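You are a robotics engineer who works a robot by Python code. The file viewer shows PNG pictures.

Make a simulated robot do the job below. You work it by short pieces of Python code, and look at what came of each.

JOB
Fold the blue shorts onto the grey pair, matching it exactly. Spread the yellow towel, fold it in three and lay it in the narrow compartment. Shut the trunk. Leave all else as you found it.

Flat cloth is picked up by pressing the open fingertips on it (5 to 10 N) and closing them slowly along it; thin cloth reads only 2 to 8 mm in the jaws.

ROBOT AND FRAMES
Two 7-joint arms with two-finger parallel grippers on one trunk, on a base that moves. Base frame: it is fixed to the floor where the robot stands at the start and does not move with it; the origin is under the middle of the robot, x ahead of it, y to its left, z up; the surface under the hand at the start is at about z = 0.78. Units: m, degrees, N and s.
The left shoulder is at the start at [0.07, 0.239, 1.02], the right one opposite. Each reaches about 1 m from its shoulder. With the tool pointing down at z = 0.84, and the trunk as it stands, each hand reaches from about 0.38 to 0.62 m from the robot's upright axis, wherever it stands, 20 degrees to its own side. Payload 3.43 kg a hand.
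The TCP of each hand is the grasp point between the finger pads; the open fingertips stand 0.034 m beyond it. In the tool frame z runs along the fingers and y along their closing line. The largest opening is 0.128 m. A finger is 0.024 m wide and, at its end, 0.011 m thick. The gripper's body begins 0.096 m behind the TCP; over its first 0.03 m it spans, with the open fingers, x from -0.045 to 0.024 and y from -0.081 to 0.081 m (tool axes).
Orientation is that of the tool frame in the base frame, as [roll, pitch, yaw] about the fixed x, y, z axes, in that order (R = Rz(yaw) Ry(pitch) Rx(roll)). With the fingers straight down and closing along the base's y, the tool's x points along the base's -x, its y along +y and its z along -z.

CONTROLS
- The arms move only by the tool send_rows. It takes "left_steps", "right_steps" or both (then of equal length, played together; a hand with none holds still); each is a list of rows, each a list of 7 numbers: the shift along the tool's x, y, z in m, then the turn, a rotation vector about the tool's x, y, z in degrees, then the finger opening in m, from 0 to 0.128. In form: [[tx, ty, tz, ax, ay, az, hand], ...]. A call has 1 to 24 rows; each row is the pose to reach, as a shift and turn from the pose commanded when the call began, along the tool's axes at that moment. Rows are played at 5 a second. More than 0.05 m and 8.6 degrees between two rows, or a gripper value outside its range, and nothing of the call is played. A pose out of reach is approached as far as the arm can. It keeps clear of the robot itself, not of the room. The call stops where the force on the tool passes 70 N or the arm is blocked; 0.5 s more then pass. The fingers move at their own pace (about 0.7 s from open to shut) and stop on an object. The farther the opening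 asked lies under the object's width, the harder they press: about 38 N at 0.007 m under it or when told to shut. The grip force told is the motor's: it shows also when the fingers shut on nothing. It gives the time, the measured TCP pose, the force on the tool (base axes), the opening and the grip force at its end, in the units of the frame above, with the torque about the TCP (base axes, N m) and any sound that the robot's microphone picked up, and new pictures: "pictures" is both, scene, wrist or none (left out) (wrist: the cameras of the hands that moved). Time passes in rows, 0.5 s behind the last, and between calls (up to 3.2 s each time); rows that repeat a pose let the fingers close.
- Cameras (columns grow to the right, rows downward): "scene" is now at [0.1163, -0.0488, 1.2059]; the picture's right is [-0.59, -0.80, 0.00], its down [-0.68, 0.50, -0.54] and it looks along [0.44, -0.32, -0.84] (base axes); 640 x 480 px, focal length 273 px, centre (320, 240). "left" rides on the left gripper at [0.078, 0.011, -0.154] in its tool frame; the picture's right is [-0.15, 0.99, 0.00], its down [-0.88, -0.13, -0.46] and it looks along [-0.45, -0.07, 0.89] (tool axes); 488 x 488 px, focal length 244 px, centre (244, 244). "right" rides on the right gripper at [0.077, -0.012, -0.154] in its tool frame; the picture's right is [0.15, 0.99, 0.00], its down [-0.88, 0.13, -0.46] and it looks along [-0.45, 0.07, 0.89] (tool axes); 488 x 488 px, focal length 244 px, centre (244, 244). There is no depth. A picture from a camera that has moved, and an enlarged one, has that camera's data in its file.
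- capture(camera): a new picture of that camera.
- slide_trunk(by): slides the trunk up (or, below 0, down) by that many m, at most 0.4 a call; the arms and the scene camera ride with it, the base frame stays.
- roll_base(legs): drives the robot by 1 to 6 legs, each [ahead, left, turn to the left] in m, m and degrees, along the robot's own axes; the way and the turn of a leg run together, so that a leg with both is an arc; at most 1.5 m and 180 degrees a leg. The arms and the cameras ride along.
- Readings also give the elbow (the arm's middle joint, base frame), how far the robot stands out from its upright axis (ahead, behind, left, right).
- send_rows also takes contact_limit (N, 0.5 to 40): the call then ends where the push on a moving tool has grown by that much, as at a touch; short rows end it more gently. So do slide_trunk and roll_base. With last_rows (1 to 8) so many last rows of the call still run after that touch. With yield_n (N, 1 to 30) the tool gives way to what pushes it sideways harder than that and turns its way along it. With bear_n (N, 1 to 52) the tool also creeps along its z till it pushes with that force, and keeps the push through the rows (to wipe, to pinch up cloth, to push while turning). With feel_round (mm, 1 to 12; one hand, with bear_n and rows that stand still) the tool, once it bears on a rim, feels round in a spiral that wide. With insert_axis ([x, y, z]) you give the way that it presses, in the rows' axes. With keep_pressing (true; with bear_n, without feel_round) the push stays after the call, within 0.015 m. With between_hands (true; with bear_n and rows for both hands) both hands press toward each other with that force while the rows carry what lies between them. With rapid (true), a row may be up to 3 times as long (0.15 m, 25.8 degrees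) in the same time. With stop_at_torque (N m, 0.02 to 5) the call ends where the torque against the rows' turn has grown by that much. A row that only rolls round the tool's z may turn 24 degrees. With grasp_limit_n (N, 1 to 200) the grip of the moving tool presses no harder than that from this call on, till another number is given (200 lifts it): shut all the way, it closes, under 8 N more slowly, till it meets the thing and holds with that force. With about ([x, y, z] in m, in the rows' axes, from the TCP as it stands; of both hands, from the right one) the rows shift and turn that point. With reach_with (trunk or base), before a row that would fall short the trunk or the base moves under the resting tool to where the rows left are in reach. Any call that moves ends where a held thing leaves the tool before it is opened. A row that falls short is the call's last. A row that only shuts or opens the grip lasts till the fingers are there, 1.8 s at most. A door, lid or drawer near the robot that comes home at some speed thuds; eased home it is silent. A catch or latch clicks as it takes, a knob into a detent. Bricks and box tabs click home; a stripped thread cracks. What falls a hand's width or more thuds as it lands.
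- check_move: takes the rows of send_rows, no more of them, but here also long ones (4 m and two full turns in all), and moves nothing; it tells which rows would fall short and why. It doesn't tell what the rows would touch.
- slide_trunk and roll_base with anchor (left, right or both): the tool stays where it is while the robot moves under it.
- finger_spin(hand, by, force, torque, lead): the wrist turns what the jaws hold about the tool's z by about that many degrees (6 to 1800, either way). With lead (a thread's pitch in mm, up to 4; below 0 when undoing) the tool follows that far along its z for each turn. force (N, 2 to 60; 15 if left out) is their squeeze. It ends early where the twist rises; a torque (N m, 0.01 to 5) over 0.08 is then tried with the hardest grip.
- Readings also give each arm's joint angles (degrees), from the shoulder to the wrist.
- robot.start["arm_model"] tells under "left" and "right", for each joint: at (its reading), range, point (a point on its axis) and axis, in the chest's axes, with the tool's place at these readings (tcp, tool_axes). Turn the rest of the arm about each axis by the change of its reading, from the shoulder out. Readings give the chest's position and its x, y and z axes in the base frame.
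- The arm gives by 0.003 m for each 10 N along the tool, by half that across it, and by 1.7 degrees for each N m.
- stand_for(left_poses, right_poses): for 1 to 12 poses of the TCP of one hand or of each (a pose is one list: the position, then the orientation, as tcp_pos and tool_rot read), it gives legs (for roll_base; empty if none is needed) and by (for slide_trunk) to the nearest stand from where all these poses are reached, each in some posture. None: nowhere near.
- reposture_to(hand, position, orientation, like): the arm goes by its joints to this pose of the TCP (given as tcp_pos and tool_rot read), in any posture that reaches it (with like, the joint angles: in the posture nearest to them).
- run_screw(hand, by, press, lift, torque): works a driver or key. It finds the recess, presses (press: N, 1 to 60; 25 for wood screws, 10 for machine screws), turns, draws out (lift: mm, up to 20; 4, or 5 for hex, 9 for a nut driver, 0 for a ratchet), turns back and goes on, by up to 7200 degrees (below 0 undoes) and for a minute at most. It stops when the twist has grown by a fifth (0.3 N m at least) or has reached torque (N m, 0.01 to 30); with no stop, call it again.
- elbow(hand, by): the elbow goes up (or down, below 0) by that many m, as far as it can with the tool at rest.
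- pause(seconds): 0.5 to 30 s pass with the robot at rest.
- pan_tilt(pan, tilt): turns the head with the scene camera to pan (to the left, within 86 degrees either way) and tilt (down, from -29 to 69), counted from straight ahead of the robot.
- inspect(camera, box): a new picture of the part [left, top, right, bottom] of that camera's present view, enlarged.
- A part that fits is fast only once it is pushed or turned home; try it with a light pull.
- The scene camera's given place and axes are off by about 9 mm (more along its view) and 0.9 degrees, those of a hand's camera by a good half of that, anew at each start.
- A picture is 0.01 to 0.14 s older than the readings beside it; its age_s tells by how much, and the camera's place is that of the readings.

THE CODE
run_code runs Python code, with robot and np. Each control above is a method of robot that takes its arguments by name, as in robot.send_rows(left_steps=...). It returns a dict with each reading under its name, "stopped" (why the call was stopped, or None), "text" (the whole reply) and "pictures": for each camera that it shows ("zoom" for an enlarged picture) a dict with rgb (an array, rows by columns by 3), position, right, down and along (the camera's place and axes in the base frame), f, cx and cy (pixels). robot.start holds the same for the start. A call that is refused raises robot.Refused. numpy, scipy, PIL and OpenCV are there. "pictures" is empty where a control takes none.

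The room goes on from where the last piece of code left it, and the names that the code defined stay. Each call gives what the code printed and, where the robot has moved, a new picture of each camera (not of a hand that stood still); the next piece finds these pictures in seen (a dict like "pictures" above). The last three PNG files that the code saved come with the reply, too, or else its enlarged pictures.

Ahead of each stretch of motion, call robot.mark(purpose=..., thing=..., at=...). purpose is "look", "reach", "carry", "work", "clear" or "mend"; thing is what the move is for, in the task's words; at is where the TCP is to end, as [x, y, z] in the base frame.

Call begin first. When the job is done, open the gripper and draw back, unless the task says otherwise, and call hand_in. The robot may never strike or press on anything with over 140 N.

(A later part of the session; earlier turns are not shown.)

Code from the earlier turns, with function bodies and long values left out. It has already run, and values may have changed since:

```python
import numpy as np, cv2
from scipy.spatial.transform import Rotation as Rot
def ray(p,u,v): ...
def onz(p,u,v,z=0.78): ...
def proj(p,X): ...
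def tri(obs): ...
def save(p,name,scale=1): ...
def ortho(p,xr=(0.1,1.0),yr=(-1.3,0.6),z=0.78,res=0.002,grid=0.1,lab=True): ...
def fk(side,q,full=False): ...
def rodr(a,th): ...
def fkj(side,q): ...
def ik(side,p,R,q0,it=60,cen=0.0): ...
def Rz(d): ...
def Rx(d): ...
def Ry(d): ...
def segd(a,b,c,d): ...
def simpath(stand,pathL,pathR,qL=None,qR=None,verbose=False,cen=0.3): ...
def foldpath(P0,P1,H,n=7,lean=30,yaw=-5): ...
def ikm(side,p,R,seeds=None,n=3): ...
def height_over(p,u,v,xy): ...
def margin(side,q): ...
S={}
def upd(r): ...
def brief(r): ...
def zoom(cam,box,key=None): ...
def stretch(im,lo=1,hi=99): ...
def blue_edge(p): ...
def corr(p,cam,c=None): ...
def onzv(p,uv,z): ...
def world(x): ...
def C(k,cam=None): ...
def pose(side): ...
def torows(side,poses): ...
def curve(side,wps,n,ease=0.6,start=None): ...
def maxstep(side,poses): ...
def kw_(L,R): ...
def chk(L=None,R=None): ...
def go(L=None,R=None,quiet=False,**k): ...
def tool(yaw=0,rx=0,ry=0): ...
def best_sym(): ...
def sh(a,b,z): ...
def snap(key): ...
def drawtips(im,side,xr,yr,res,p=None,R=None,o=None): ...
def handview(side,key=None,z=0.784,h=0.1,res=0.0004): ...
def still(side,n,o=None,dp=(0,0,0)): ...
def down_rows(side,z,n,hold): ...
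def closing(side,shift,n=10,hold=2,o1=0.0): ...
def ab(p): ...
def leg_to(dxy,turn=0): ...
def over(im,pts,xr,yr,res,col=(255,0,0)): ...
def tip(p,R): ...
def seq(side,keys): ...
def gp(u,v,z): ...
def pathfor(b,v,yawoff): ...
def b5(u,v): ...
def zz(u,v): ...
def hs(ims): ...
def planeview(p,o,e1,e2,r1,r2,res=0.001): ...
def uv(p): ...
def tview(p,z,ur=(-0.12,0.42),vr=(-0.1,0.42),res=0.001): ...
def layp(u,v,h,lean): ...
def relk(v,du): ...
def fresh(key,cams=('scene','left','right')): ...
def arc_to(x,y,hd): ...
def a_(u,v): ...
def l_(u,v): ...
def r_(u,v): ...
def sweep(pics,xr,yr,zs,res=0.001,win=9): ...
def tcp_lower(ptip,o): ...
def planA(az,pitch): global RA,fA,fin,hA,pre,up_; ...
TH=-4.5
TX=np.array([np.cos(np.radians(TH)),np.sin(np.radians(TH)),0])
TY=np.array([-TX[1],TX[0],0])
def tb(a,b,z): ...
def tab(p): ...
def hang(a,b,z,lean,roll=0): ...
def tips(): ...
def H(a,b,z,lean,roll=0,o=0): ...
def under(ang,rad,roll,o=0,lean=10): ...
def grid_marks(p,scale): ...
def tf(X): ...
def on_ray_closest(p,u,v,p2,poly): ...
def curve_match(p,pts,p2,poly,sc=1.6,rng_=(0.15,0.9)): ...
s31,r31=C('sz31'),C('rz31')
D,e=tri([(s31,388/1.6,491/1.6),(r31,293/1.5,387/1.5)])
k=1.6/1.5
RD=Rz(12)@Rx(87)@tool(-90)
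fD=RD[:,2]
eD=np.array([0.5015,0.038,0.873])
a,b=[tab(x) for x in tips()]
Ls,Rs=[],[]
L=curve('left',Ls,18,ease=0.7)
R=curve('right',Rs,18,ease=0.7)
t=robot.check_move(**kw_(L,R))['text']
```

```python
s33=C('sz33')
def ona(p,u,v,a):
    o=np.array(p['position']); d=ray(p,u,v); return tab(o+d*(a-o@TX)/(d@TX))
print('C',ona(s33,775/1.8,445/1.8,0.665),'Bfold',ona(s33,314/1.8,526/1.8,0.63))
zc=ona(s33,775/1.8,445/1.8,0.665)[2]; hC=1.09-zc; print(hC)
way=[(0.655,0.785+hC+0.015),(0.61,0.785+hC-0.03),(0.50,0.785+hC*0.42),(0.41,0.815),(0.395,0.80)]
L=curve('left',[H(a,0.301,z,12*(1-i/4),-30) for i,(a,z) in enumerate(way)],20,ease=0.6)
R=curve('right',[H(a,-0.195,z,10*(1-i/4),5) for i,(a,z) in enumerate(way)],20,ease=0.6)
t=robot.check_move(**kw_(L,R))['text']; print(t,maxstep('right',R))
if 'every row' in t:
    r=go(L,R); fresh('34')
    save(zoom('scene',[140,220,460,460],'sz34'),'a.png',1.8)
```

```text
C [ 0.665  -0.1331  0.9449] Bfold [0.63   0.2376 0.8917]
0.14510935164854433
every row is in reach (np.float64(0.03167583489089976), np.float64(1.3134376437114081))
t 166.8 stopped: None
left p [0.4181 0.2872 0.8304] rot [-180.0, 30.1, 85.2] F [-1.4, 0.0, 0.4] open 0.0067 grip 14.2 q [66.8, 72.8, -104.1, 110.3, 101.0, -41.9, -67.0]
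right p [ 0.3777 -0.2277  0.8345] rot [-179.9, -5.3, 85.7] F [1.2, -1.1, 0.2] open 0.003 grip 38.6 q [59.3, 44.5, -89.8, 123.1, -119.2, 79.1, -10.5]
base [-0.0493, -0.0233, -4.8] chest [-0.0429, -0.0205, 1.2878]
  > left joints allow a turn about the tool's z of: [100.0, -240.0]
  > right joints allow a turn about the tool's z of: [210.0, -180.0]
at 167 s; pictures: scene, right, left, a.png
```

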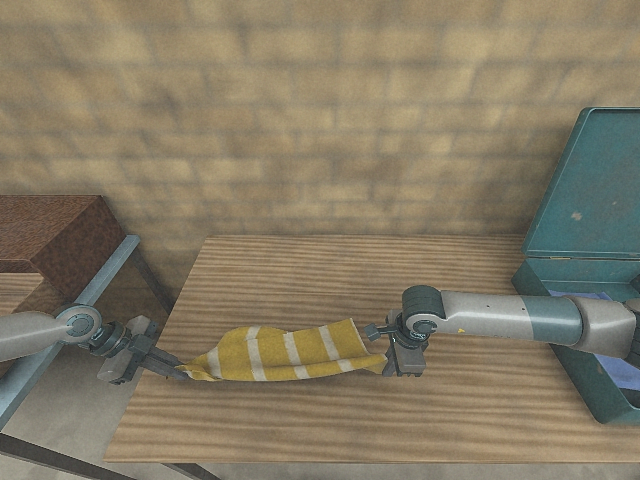

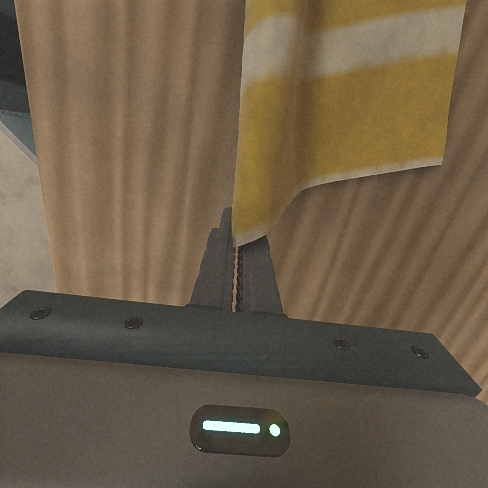

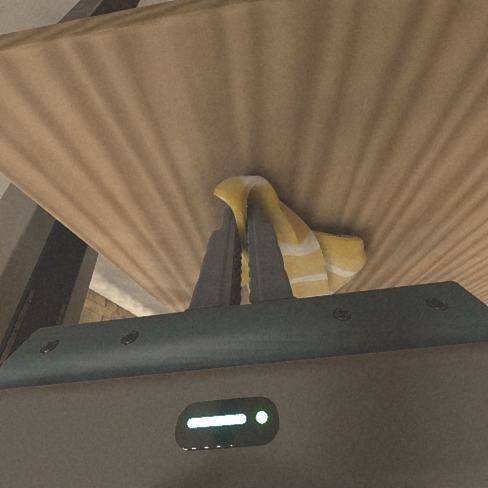

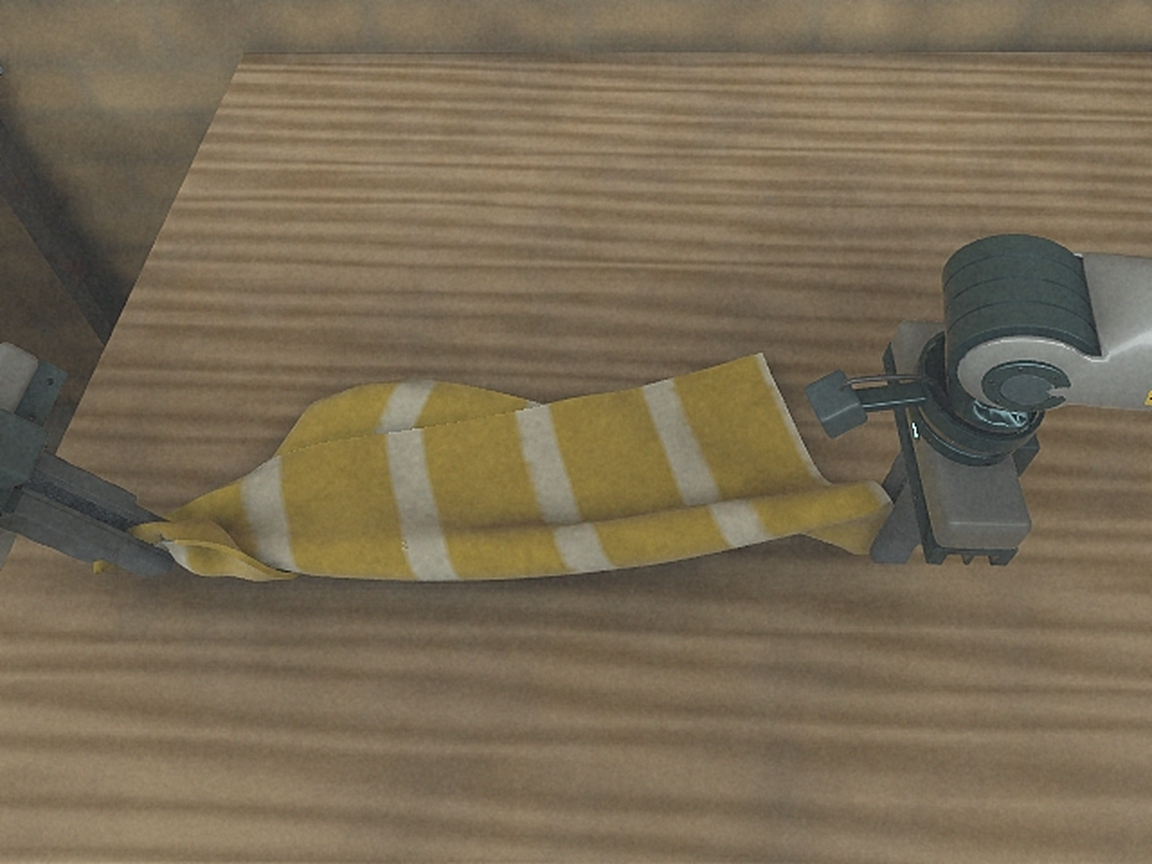

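```python
s34,r34=C('sz34'),C('r34')
Cc,e=tri([(s34,762/1.8,353/1.8),(r34,442.5,164)]); print(Cc,tab(Cc),e)
Cc=onz(r34,442.5,164,0.784); Lp=onz(r34,458,50,0.784); Ep=onz(r34,330,183,0.786); print(Cc,Lp,Ep,onz(s34,762/1.8,353/1.8,0.784),onz(s34,675/1.8,379/1.8,0.784))
azL=np.degrees(np.arctan2(*(Lp-Cc)[[1,0]])); azE=np.degrees(np.arctan2(*(Ep-Cc)[[1,0]])); print(azL,azE,np.linalg.norm(Lp-Cc))
azC=(azL+(azE%360-90))/2; dC=np.array([np.cos(np.radians(azC)),np.sin(np.radians(azC)),0]); eC=np.array([-dC[1],dC[0],0])
TC=tool(azC-90-180); print(azC,TC[:,0],TC[:,1])
Cm=(Cc+onz(s34,762/1.8,353/1.8,0.784))/2; Cm[2]=0
oC=0.05; cC=Cm+dC*0.010+eC*0.02
pL,RL=pose('left')
L=seq('left',[(3,pL,RL,0.035)])
L+=curve('left',[(pL+np.array([0,0.015,0.06]),RL,0.04),(tb(0.52,0.14,0.94),tool(-130),0.05),(np.r_[cC[:2],0.855],TC,oC)],21,ease=0.35,start=L[-1])
R=curve('right',[H(0.395,-0.195,0.80,15,18)],24,ease=0.6)
chk(L,R)
```

```text
[ 0.5378 -0.1668  0.7965] [ 0.5492 -0.1241  0.7965] [array([ 0.6, -0.9]), array([-1.3, -1.5])]
[ 0.5493 -0.168   0.784 ] [ 0.5312 -0.0906  0.784 ] [ 0.4566 -0.1896  0.786 ] [ 0.5441 -0.1679  0.784 ] [ 0.5267 -0.0938  0.784 ]
103.18873928332938 -166.86954991790907 0.07945390594777042
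103.15959468271015 [0.9737 0.2277 0.    ] [ 0.2277 -0.9737  0.    ]
left max step [0.04  5.968]
right max step [0.001 1.099]
every row is in reach
at 167 s; pictures: scene
```

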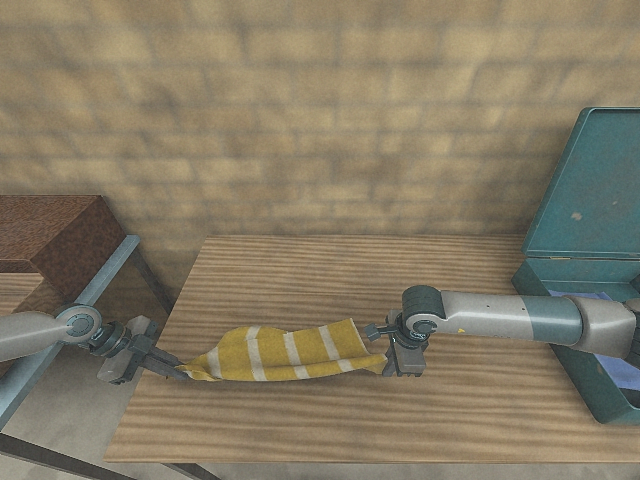

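```python
robot.mark(purpose='reach',thing='yellow towel',at=list(np.r_[cC[:2],0.816]))
r=go(L,R); fresh('35')
save(hs([handview('left','l35',z=0.785,h=0.1,res=0.0004)]),'a.png',1.4)
save(zoom('scene',[140,220,460,460],'sz35'),'b.png',1.5)
```

```text
t 173.0 stopped: None
left p [ 0.5256 -0.1626  0.8533] rot [-179.7, 0.0, 13.2] F [-1.5, 0.0, 1.0] open 0.0496 grip 0.0 q [78.5, 1.1, -104.8, 78.0, 81.3, -73.4, -82.4]
right p [ 0.3697 -0.235   0.8316] rot [164.2, -17.5, 90.3] F [0.9, -0.9, -0.3] open 0.003 grip 37.8 q [51.2, 54.8, -89.3, 131.4, -139.9, 61.7, -9.5]
base [-0.0493, -0.0233, -4.9] chest [-0.0421, -0.0234, 1.2875]
  > left joints allow a turn about the tool's z of: [90.0, -260.0]
  > right joints allow a turn about the tool's z of: [260.0, -200.0]
at 173 s; pictures: scene, right, left, a.png, b.png
```

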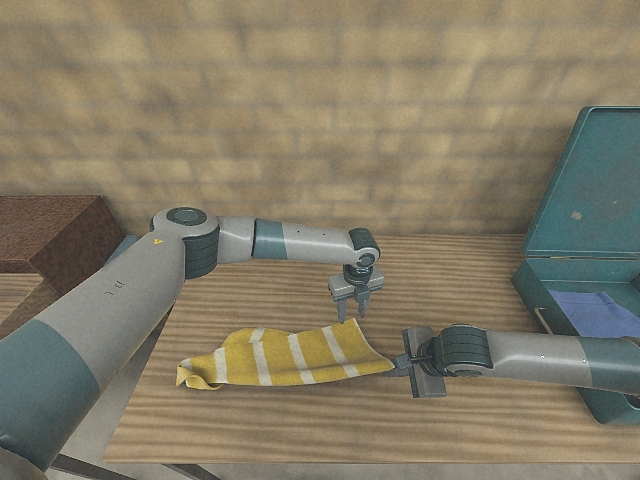

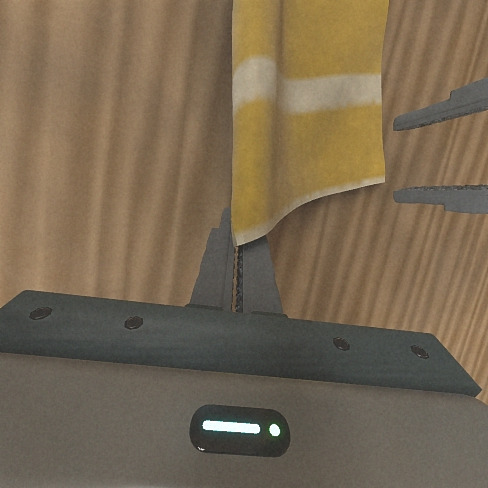

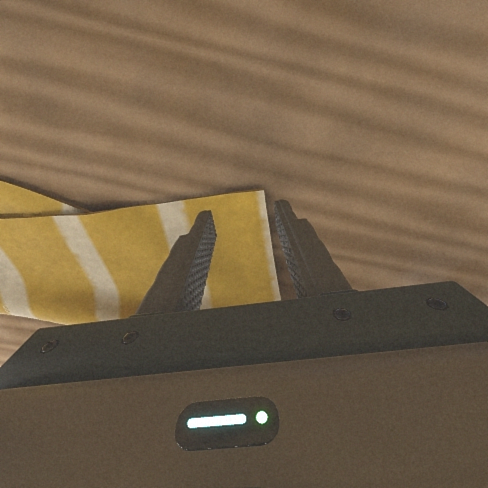

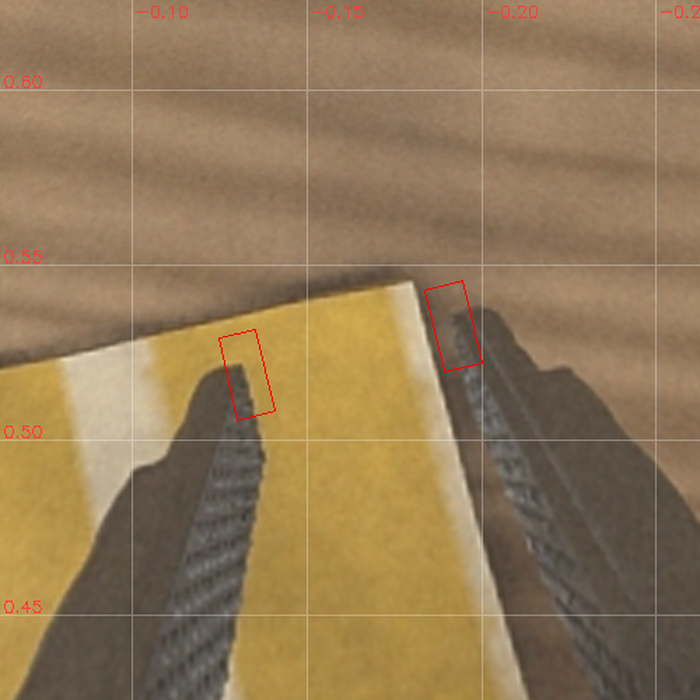

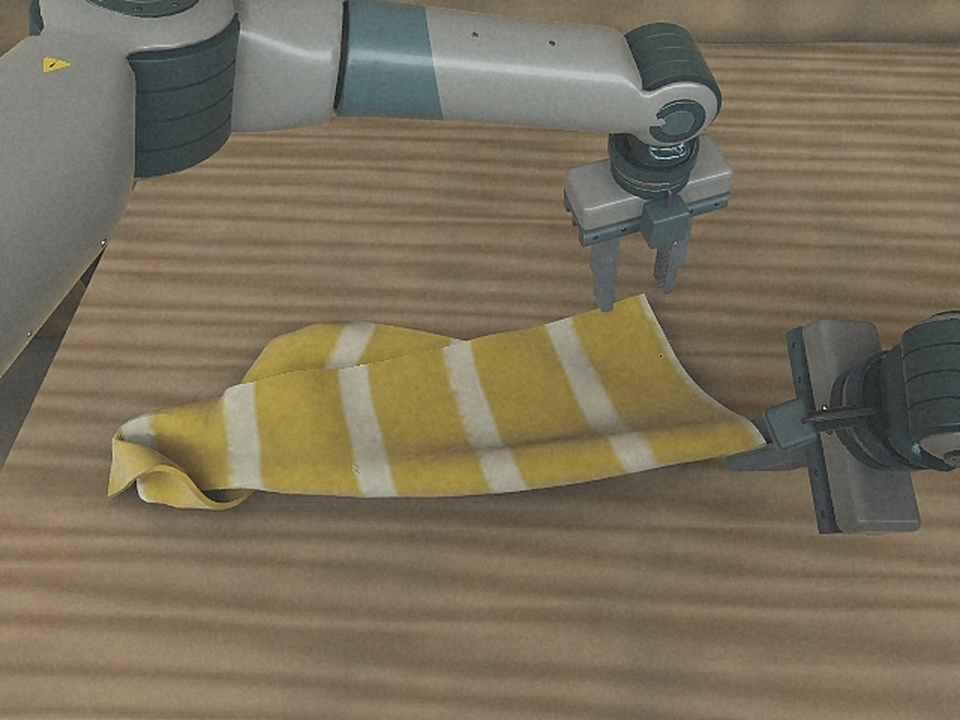

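```python
Cm=onz(C('l35'),264.5,190.5,0.785); print(Cm); Cm[2]=0
cC=Cm+dC*0.009+eC*0.019
TCt=Rot.from_rotvec(-eC*np.radians(0)).as_matrix()@TC
L=curve('left',[(np.r_[cC[:2],0.835],TC,oC),(np.r_[cC[:2],0.824],TC,oC)],4,ease=0.3); L+=[L[-1]]*3
r=go(L,None,bear_n=6,quiet=True); print(r['left_tcp_pos'],r['left_ft_force'])
r=go(closing('left',-0.004*dC,n=8,hold=2),None,bear_n=6)
save(stretch(zoom('left',[170,140,320,290])['rgb']),'a.png',1.5); save(stretch(zoom('right',[300,90,470,260])['rgb']),'b.png',1.5)
```

```text
[ 0.5452 -0.1808  0.785 ]
[0.5254, -0.1761, 0.8329] [-1.7, 0.6, 1.5]
t 177.1 stopped: None
left p [ 0.5264 -0.1808  0.8271] rot [179.8, 0.4, 13.3] F [-1.7, 0.4, 1.3] open 0.0 grip 28.2 q [75.7, -1.6, -104.9, 72.6, 80.3, -71.8, -84.4]
right p [ 0.3691 -0.2352  0.8313] rot [164.2, -17.5, 90.3] F [0.2, -1.2, 0.5] open 0.003 grip 38.1 q [51.1, 54.8, -89.3, 131.5, -140.0, 61.6, -9.5]
base [-0.0493, -0.0233, -4.8] chest [-0.0422, -0.0238, 1.2875]
  > left joints allow a turn about the tool's z of: [80.0, -290.0]
at 177 s; pictures: scene, left, a.png, b.png
```

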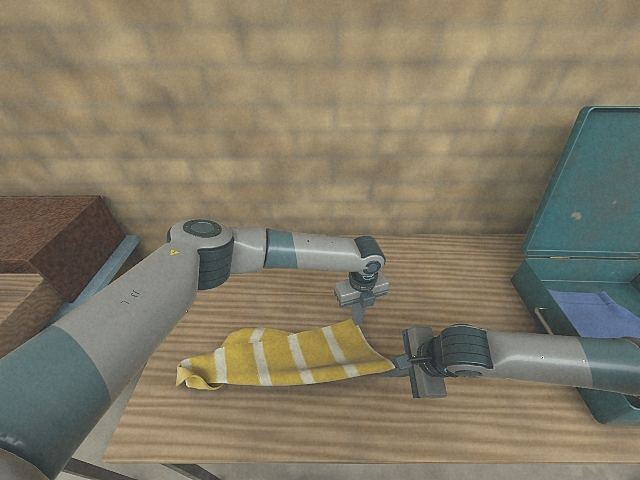

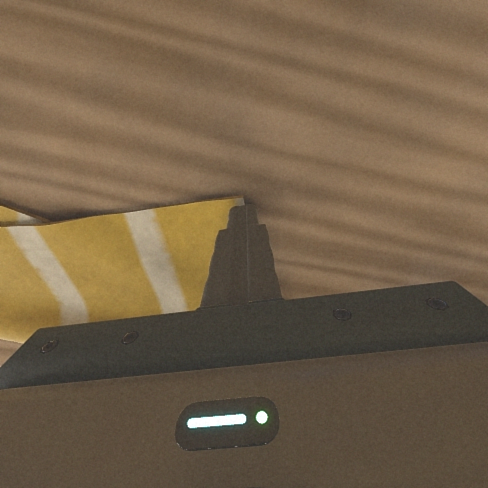

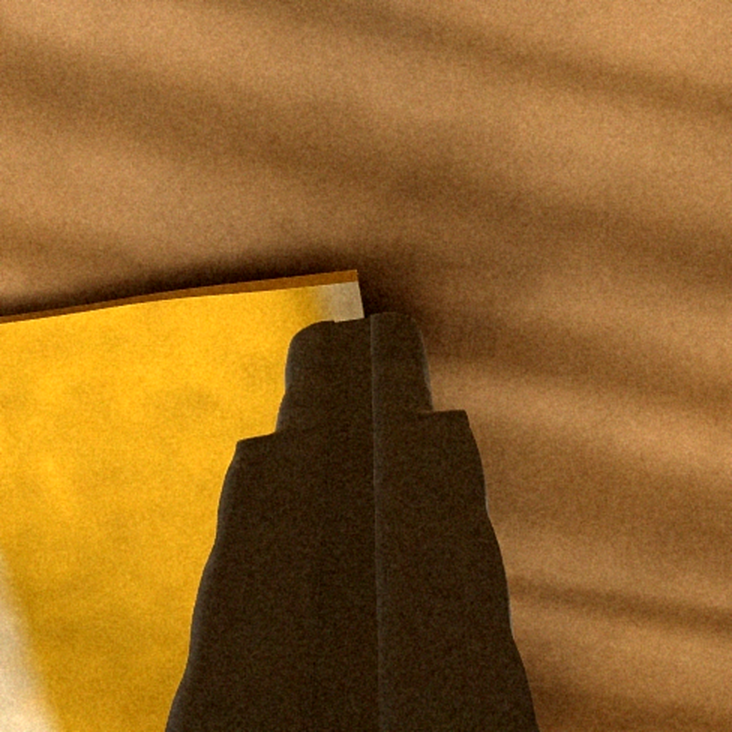

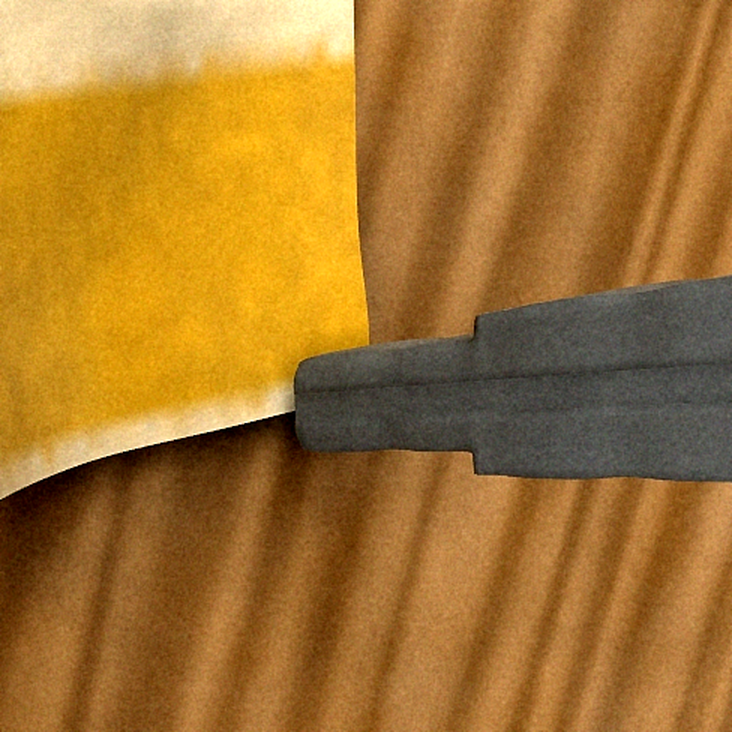

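```python
robot.mark(purpose='mend',thing='yellow towel',at=list(np.r_[cC[:2],0.816]))
L=seq('left',[(1,np.r_[pose('left')[0][:2],0.834],TC,0.0),(3,np.r_[cC[:2],0.836],TC,oC),(1,np.r_[cC[:2],0.832],TC,oC),(2,np.r_[cC[:2],0.821],TC,oC)])
r=go(L,None,quiet=True); f0=r['left_ft_force'][2]
r=go(still('left',4),None,bear_n=6,quiet=True); print(f0,r['left_tcp_pos'],r['left_ft_force'])
if r['left_tcp_pos'][2]<0.8195:
    r=go(closing('left',-0.004*dC,n=8,hold=2),None,bear_n=6)
save(stretch(zoom('left',[170,140,320,290])['rgb']),'a.png',1.5); save(stretch(zoom('right',[300,90,470,260])['rgb']),'b.png',1.5)
```

```text
1.7 [0.5241, -0.1759, 0.8181] [-1.3, -0.2, 2.9]
t 187.6 stopped: None
left p [ 0.525  -0.1795  0.8173] rot [179.9, -0.3, 13.3] F [-2.1, 1.3, 6.0] open 0.0063 grip 5.6 q [74.7, -1.7, -105.1, 72.3, 78.7, -71.7, -84.0]
right p [ 0.3689 -0.2351  0.8315] rot [164.2, -17.5, 90.3] F [0.2, -0.4, -0.4] open 0.003 grip 38.5 q [51.1, 54.8, -89.3, 131.4, -139.9, 61.6, -9.5]
base [-0.0493, -0.0233, -4.8] chest [-0.0428, -0.0235, 1.2876]
  > left joints allow a turn about the tool's z of: [80.0, -290.0]
at 188 s; pictures: scene, left, a.png, b.png
```

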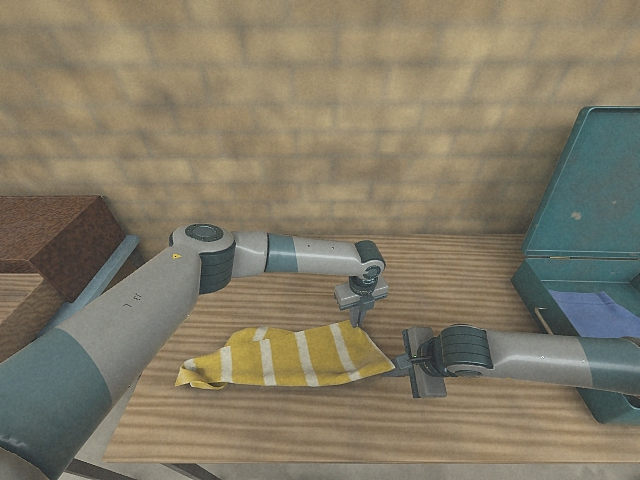

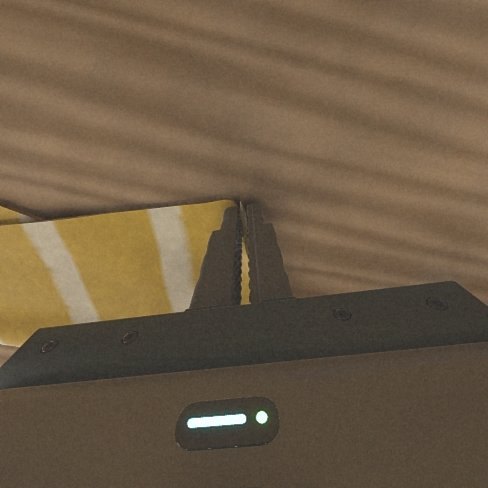

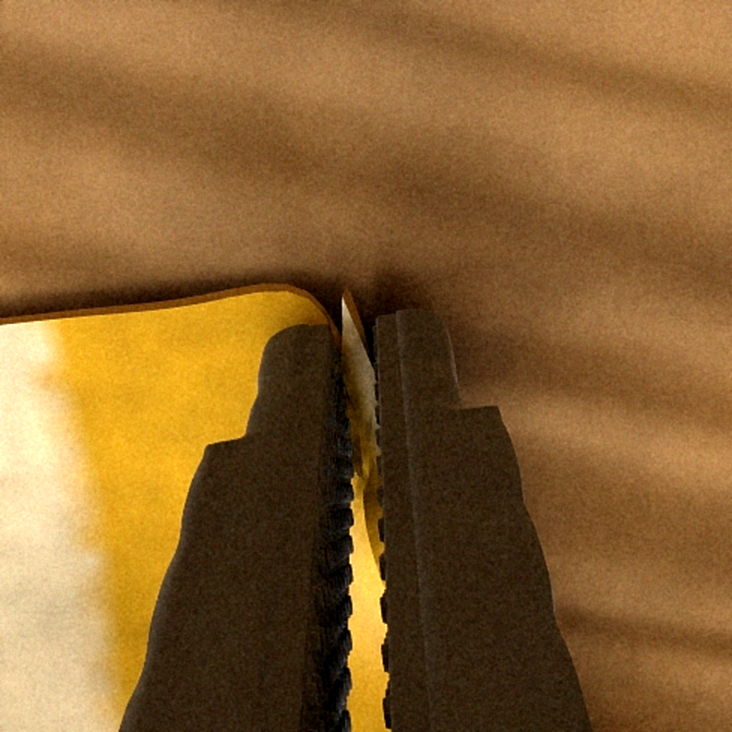

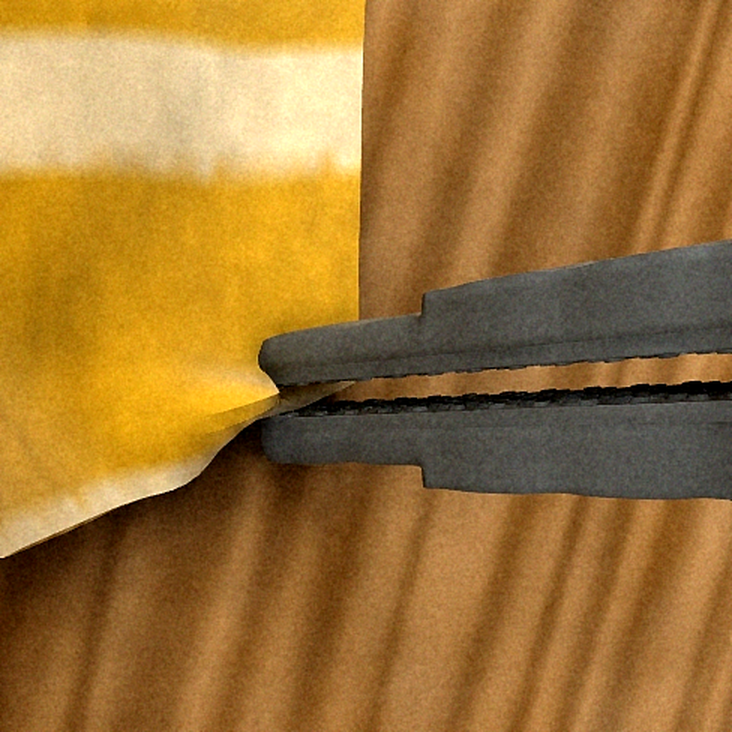

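```python
a,b=[tab(x) for x in tips()]; print(a,b,np.linalg.norm(a-b))
robot.mark(purpose='work',thing='yellow towel',at=list(H(0.48,0.11,1.33,10,-12)[0]))
def HY(a,b,z,yaw,lean=0,roll=0,o=0):
    R=Rz(TH)@Ry(-lean)@Rx(roll)@tool(-90+yaw); return (tip(tb(a,b,z),R),R,o)
L=curve('left',[HY(0.55,-0.07,0.88,-52),HY(0.53,0.05,1.07,-18,5,-8),HY(0.48,0.105,1.33,0,10,-12)],24,ease=0.6)
R=curve('right',[H(0.42,-0.195,0.89,10,12),H(0.47,-0.15,1.08,10,-5),H(0.48,-0.115,1.33,10,-20)],24,ease=0.6)
print(np.round([np.linalg.norm(l[0]+0.034*l[1][:,2]-r_[0]-0.034*r_[1][:,2]) for l,r_ in zip(L,R)],3))
t=robot.check_move(**kw_(L,R))['text']; print(t,maxstep('right',R),maxstep('left',L))
if 'every row' in t:
    r=go(L,R); fresh('36')
    save(zoom('scene',[170,70,470,390],'sz36'),'a.png',1.8)
```

```text
[ 0.5377 -0.1378  0.7833] [ 0.3946 -0.1949  0.8003] 0.15495158191619754
[0.157 0.16  0.164 0.168 0.173 0.179 0.182 0.186 0.19  0.194 0.198 0.203
 0.207 0.211 0.214 0.216 0.218 0.22  0.221 0.221 0.221 0.221 0.221 0.22 ]
every row is in reach (np.float64(0.030959695827928103), np.float64(2.5619429813046457)) (np.float64(0.03443570615852642), np.float64(5.276620964412167))
t 193.9 stopped: None
left p [0.4824 0.0727 1.3619] rot [170.0, 11.7, 83.1] F [-1.7, 0.3, 0.2] open 0.0033 grip 38.1 q [117.9, 38.7, -77.4, 107.8, 114.8, -96.1, -15.3]
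right p [ 0.4653 -0.1389  1.3614] rot [169.5, 20.0, 81.9] F [0.4, -1.6, -1.0] open 0.003 grip 37.9 q [136.6, 14.2, -104.5, 97.4, -60.2, 102.0, -14.3]
base [-0.0493, -0.0233, -4.8] chest [-0.042, -0.0208, 1.2873]
  > left joints allow a turn about the tool's z of: [160.0, -220.0]
  > right joints allow a turn about the tool's z of: [210.0, -160.0]
at 194 s; pictures: scene, right, left, a.png
```

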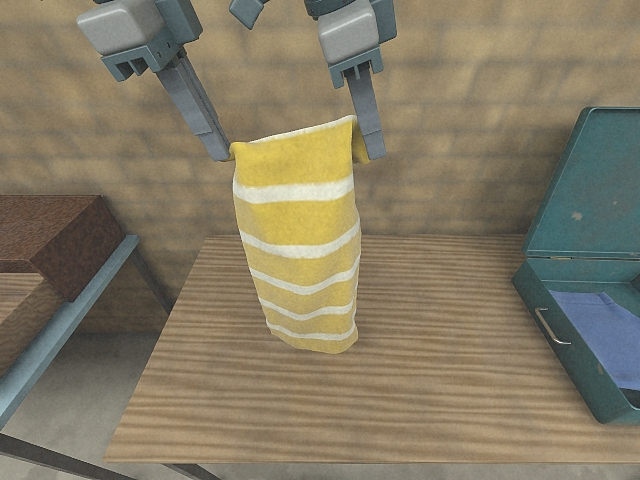

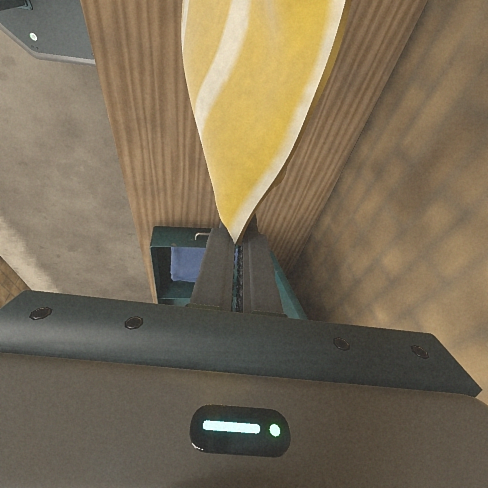

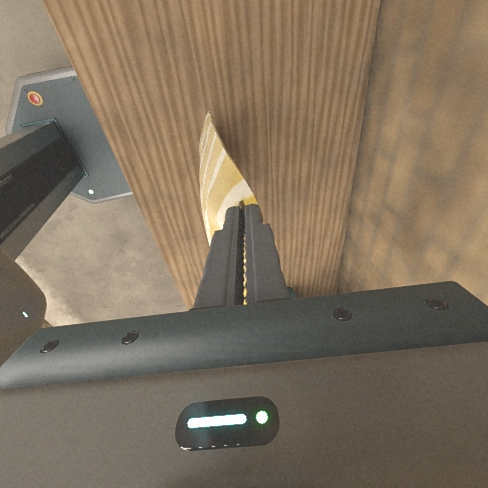

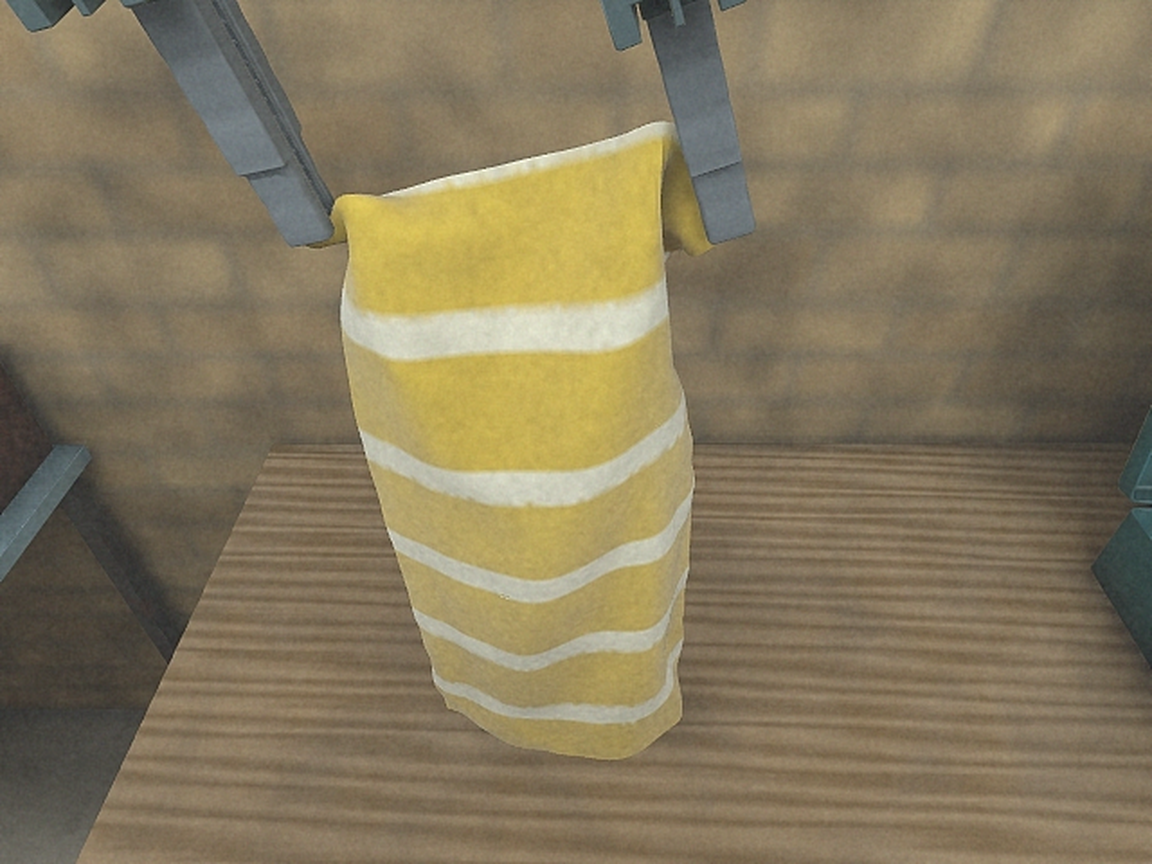

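```python
save(stretch(zoom('scene',[205,100,405,220],'sz36b')['rgb']),'a.png',1.7)
save(stretch(hs([zoom('left',[150,95,330,275],'lz36')['rgb'],zoom('right',[130,0,390,260],'rz36')['rgb']])),'b.png',1.5)
save(planeview(C('sz36'),tb(0.475,0,0),-TY,[0,0,1],(-0.2,0.22),(0.76,1.43),0.0009),'c.png')
```

```text
at 199 s; pictures: a.png, b.png, c.png
```

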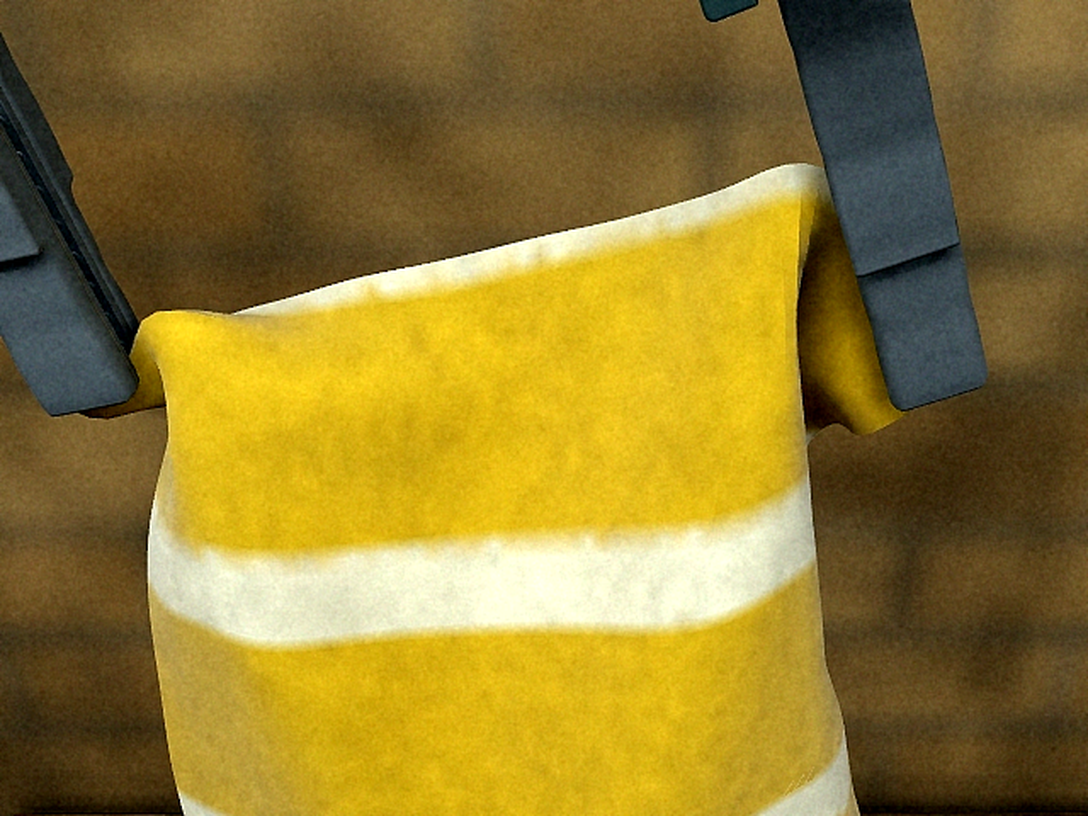

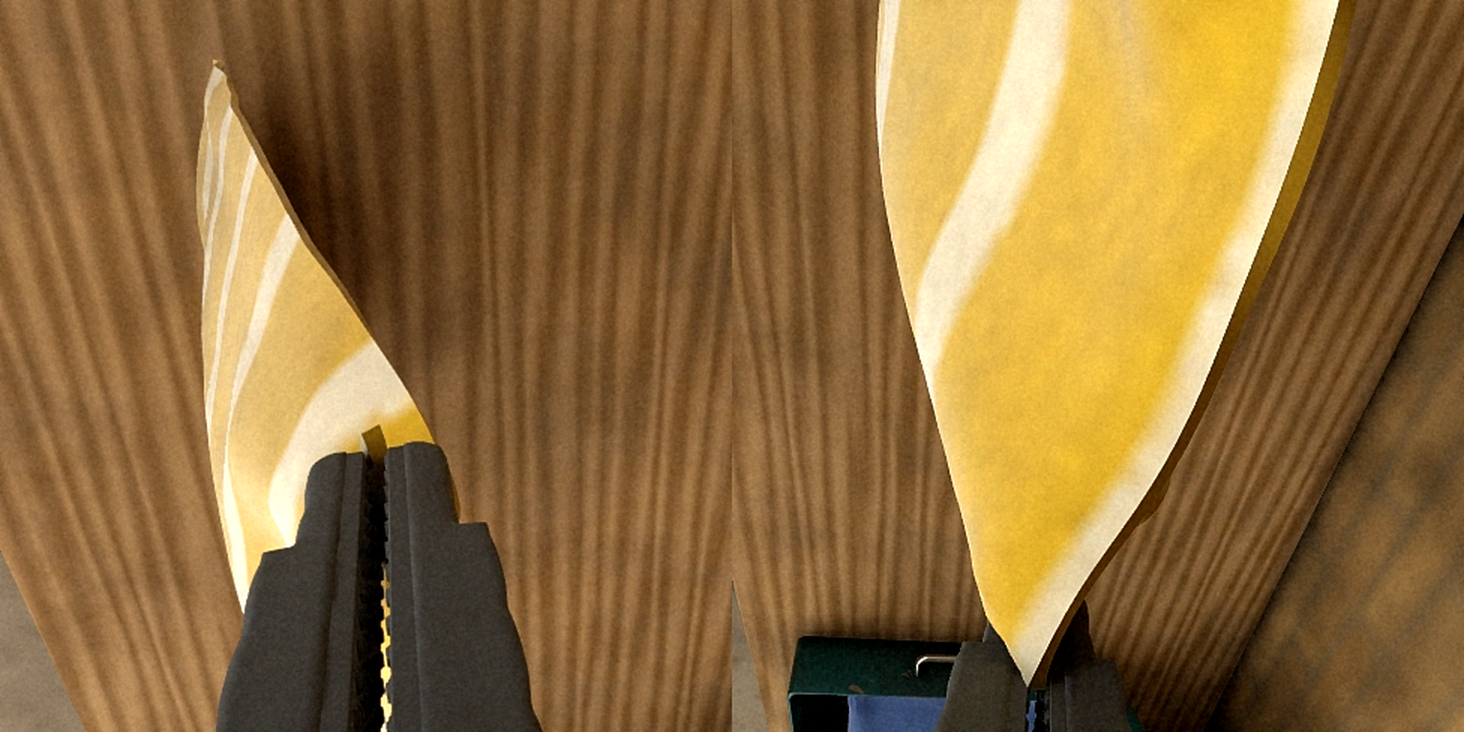

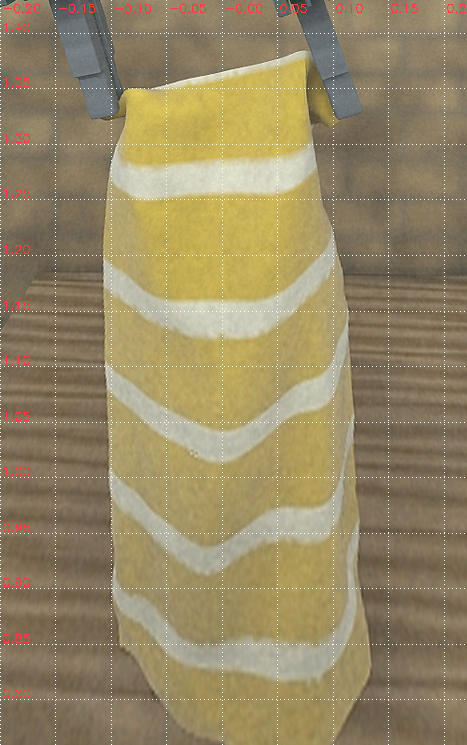

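```python
L=curve('left',[H(0.48,0.118,1.345,10,-22)],8,ease=0.6); R=curve('right',[H(0.48,-0.137,1.325,10,-35)],8,ease=0.6)
t=robot.check_move(**kw_(L,R))['text']; print(t)
if 'every row' in t:
    r=go(L,R,contact_limit=4); fresh('37')
    save(zoom('scene',[170,70,470,390],'sz37'),'a.png',1.8)
```

```text
every row is in reach
t 204.4 stopped: None
left p [0.483  0.0937 1.3758] rot [169.2, 21.7, 81.6] F [-0.5, -0.9, -0.6] open 0.003 grip 37.6 q [115.2, 45.0, -73.2, 108.3, 117.5, -91.3, -19.3]
right p [ 0.4641 -0.1536  1.3522] rot [167.7, 34.5, 78.4] F [-0.6, 0.6, -0.8] open 0.003 grip 37.7 q [142.0, 6.3, -116.5, 96.9, -58.5, 103.4, -16.8]
base [-0.0493, -0.0233, -4.8] chest [-0.0421, -0.0198, 1.2877]
  > left joints allow a turn about the tool's z of: [160.0, -230.0]
  > right joints allow a turn about the tool's z of: [210.0, -160.0]
at 205 s; pictures: scene, right, left, a.png
```

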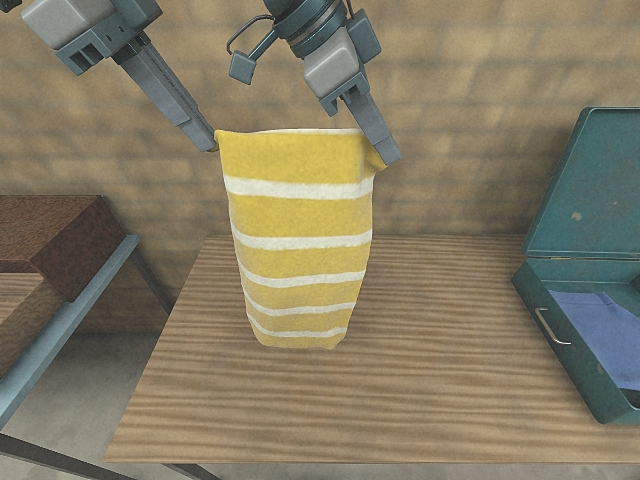

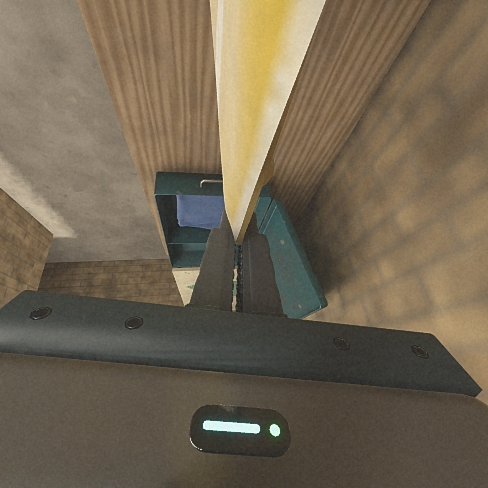

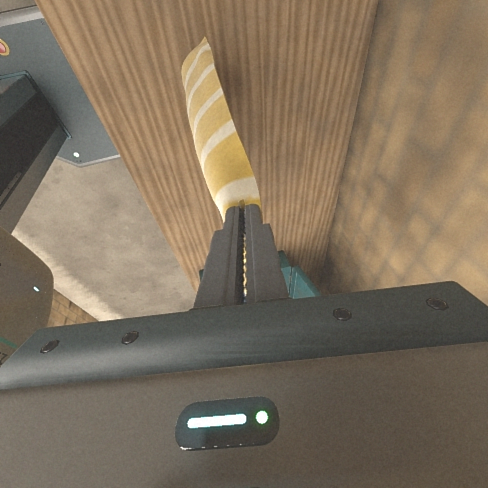

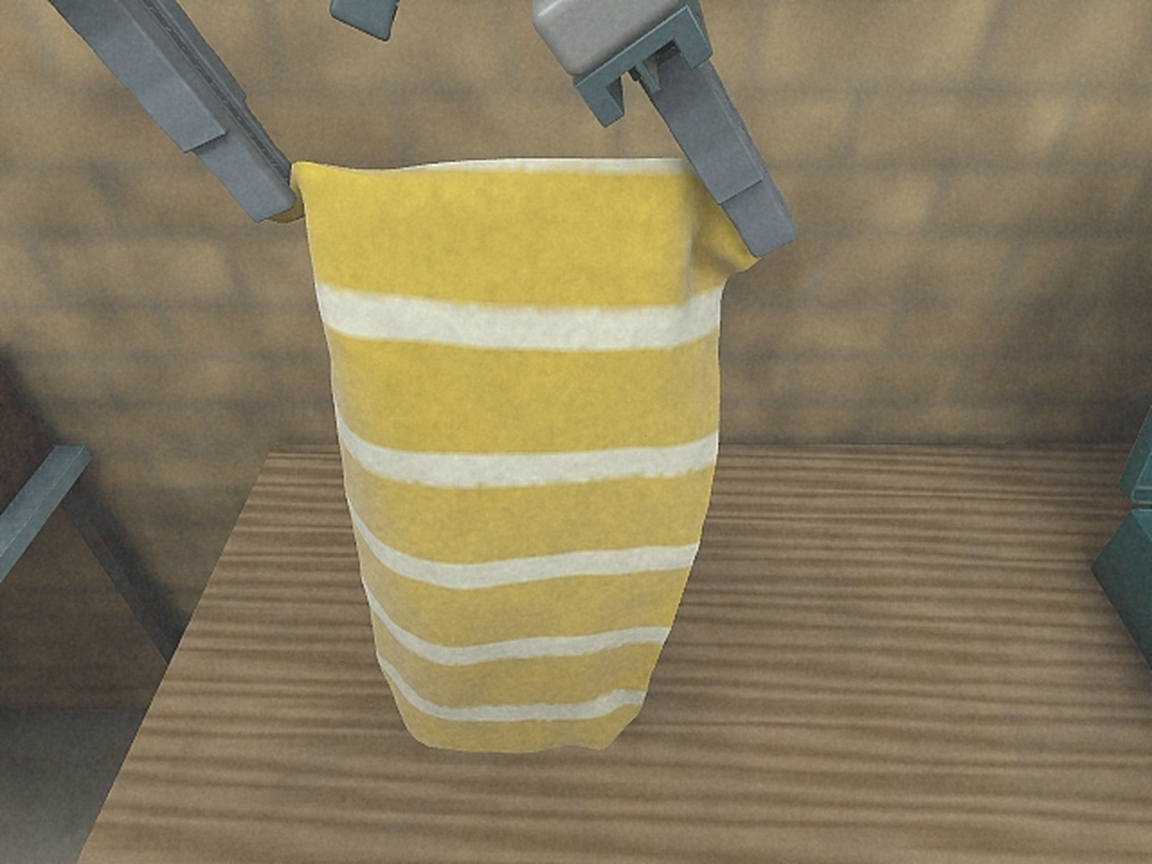

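```python
s37,l37=C('sz37'),C('l37')
for uv_ in[(410,738),(430,746),(400,715)]:
    X,e=tri([(s37,uv_[0]/1.8,uv_[1]/1.8),(l37,206,38)]); print(uv_,tab(X),np.abs(e).max())
for uv_ in[(520,752),(605,750),(520,160),(520,325),(500,470),(460,575),(450,655),(470,713)]: print(uv_,ona(s37,uv_[0]/1.8,uv_[1]/1.8,0.465))
st=(0.011,-0.028,-4.8,1.288)
def pair(a,z,lean,rl=-22,rr=-35): return H(a,0.118,z+0.02*min(1,(z-0.79)/0.1),lean,rl),H(a,-0.137,z,lean,rr)
W_=[pair(0.55,1.325,10),pair(0.80,1.335,30),pair(0.78,1.27,28),pair(0.55,1.02,15),pair(0.33,0.82,3),pair(0.285,0.795,0)]
simpath(st,[w[0][:2] for w in W_],[w[1][:2] for w in W_],S['left_joint angles'],S['right_joint angles'],verbose=True)[:2]
```

```text
(410, 738) [0.5308 0.1526 0.6989] 4.2
(430, 746) [0.5389 0.1417 0.6542] 1.8
(400, 715) [0.5284 0.1578 0.7506] 3.1
(520, 752) [0.465  0.0269 0.7805]
(605, 750) [ 0.465  -0.0591  0.7833]
(520, 160) [ 0.465  -0.0056  1.3714]
(520, 325) [ 0.465  -0.0006  1.2808]
(500, 470) [0.465  0.0185 1.1707]
(460, 575) [0.465  0.0566 1.0627]
(450, 655) [0.465  0.0769 0.9557]
(470, 713) [0.465  0.0696 0.8586]
0 left [117.  45. -78. 105. 118. -89. -23.] 0.0 elbow [0.41 0.46 1.44]
0 right [ 140.    6. -117.   93.  -60.  104.  -19.] 0.0001 elbow [ 0.34 -0.31  1.61]
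1 left [109.  31. -78.  72.  96. -80. -51.] 0.0 elbow [0.47 0.37 1.42]
1 right [ 121.   -2. -114.   53.  -95.  100.  -36.] 0.0001 elbow [ 0.43 -0.25  1.5 ]
2 left [104.  36. -78.  82.  94. -77. -46.] 0.0 elbow [0.47 0.4  1.38]
2 right [ 119.    1. -115.   64.  -94.   99.  -27.] 0.0001 elbow [ 0.44 -0.28  1.49]
3 left [ 84.  53. -83. 128.  80. -69. -17.] 0.0 elbow [0.41 0.5  1.26]
3 right [ 109.    4. -121.  109.  -88.   94.   13.] 0.0 elbow [ 0.47 -0.31  1.41]
4 left [ 38.  56. -78. 142.  49. -70.  -8.] 0.0046 elbow [0.29 0.53 1.08]
4 right [  79.   -2. -126.  120.  -99.   95.   39.] 0.0001 elbow [ 0.48 -0.27  1.19]
5 left [ 28.  56. -75. 142.  44. -70. -10.] 0.0055 elbow [0.26 0.53 1.05]
5 right [  73.   -2. -127.  120. -101.   96.   41.] 0.0001 elbow [ 0.46 -0.26  1.15]
at 205 s; pictures: none, as the robot has not moved
```

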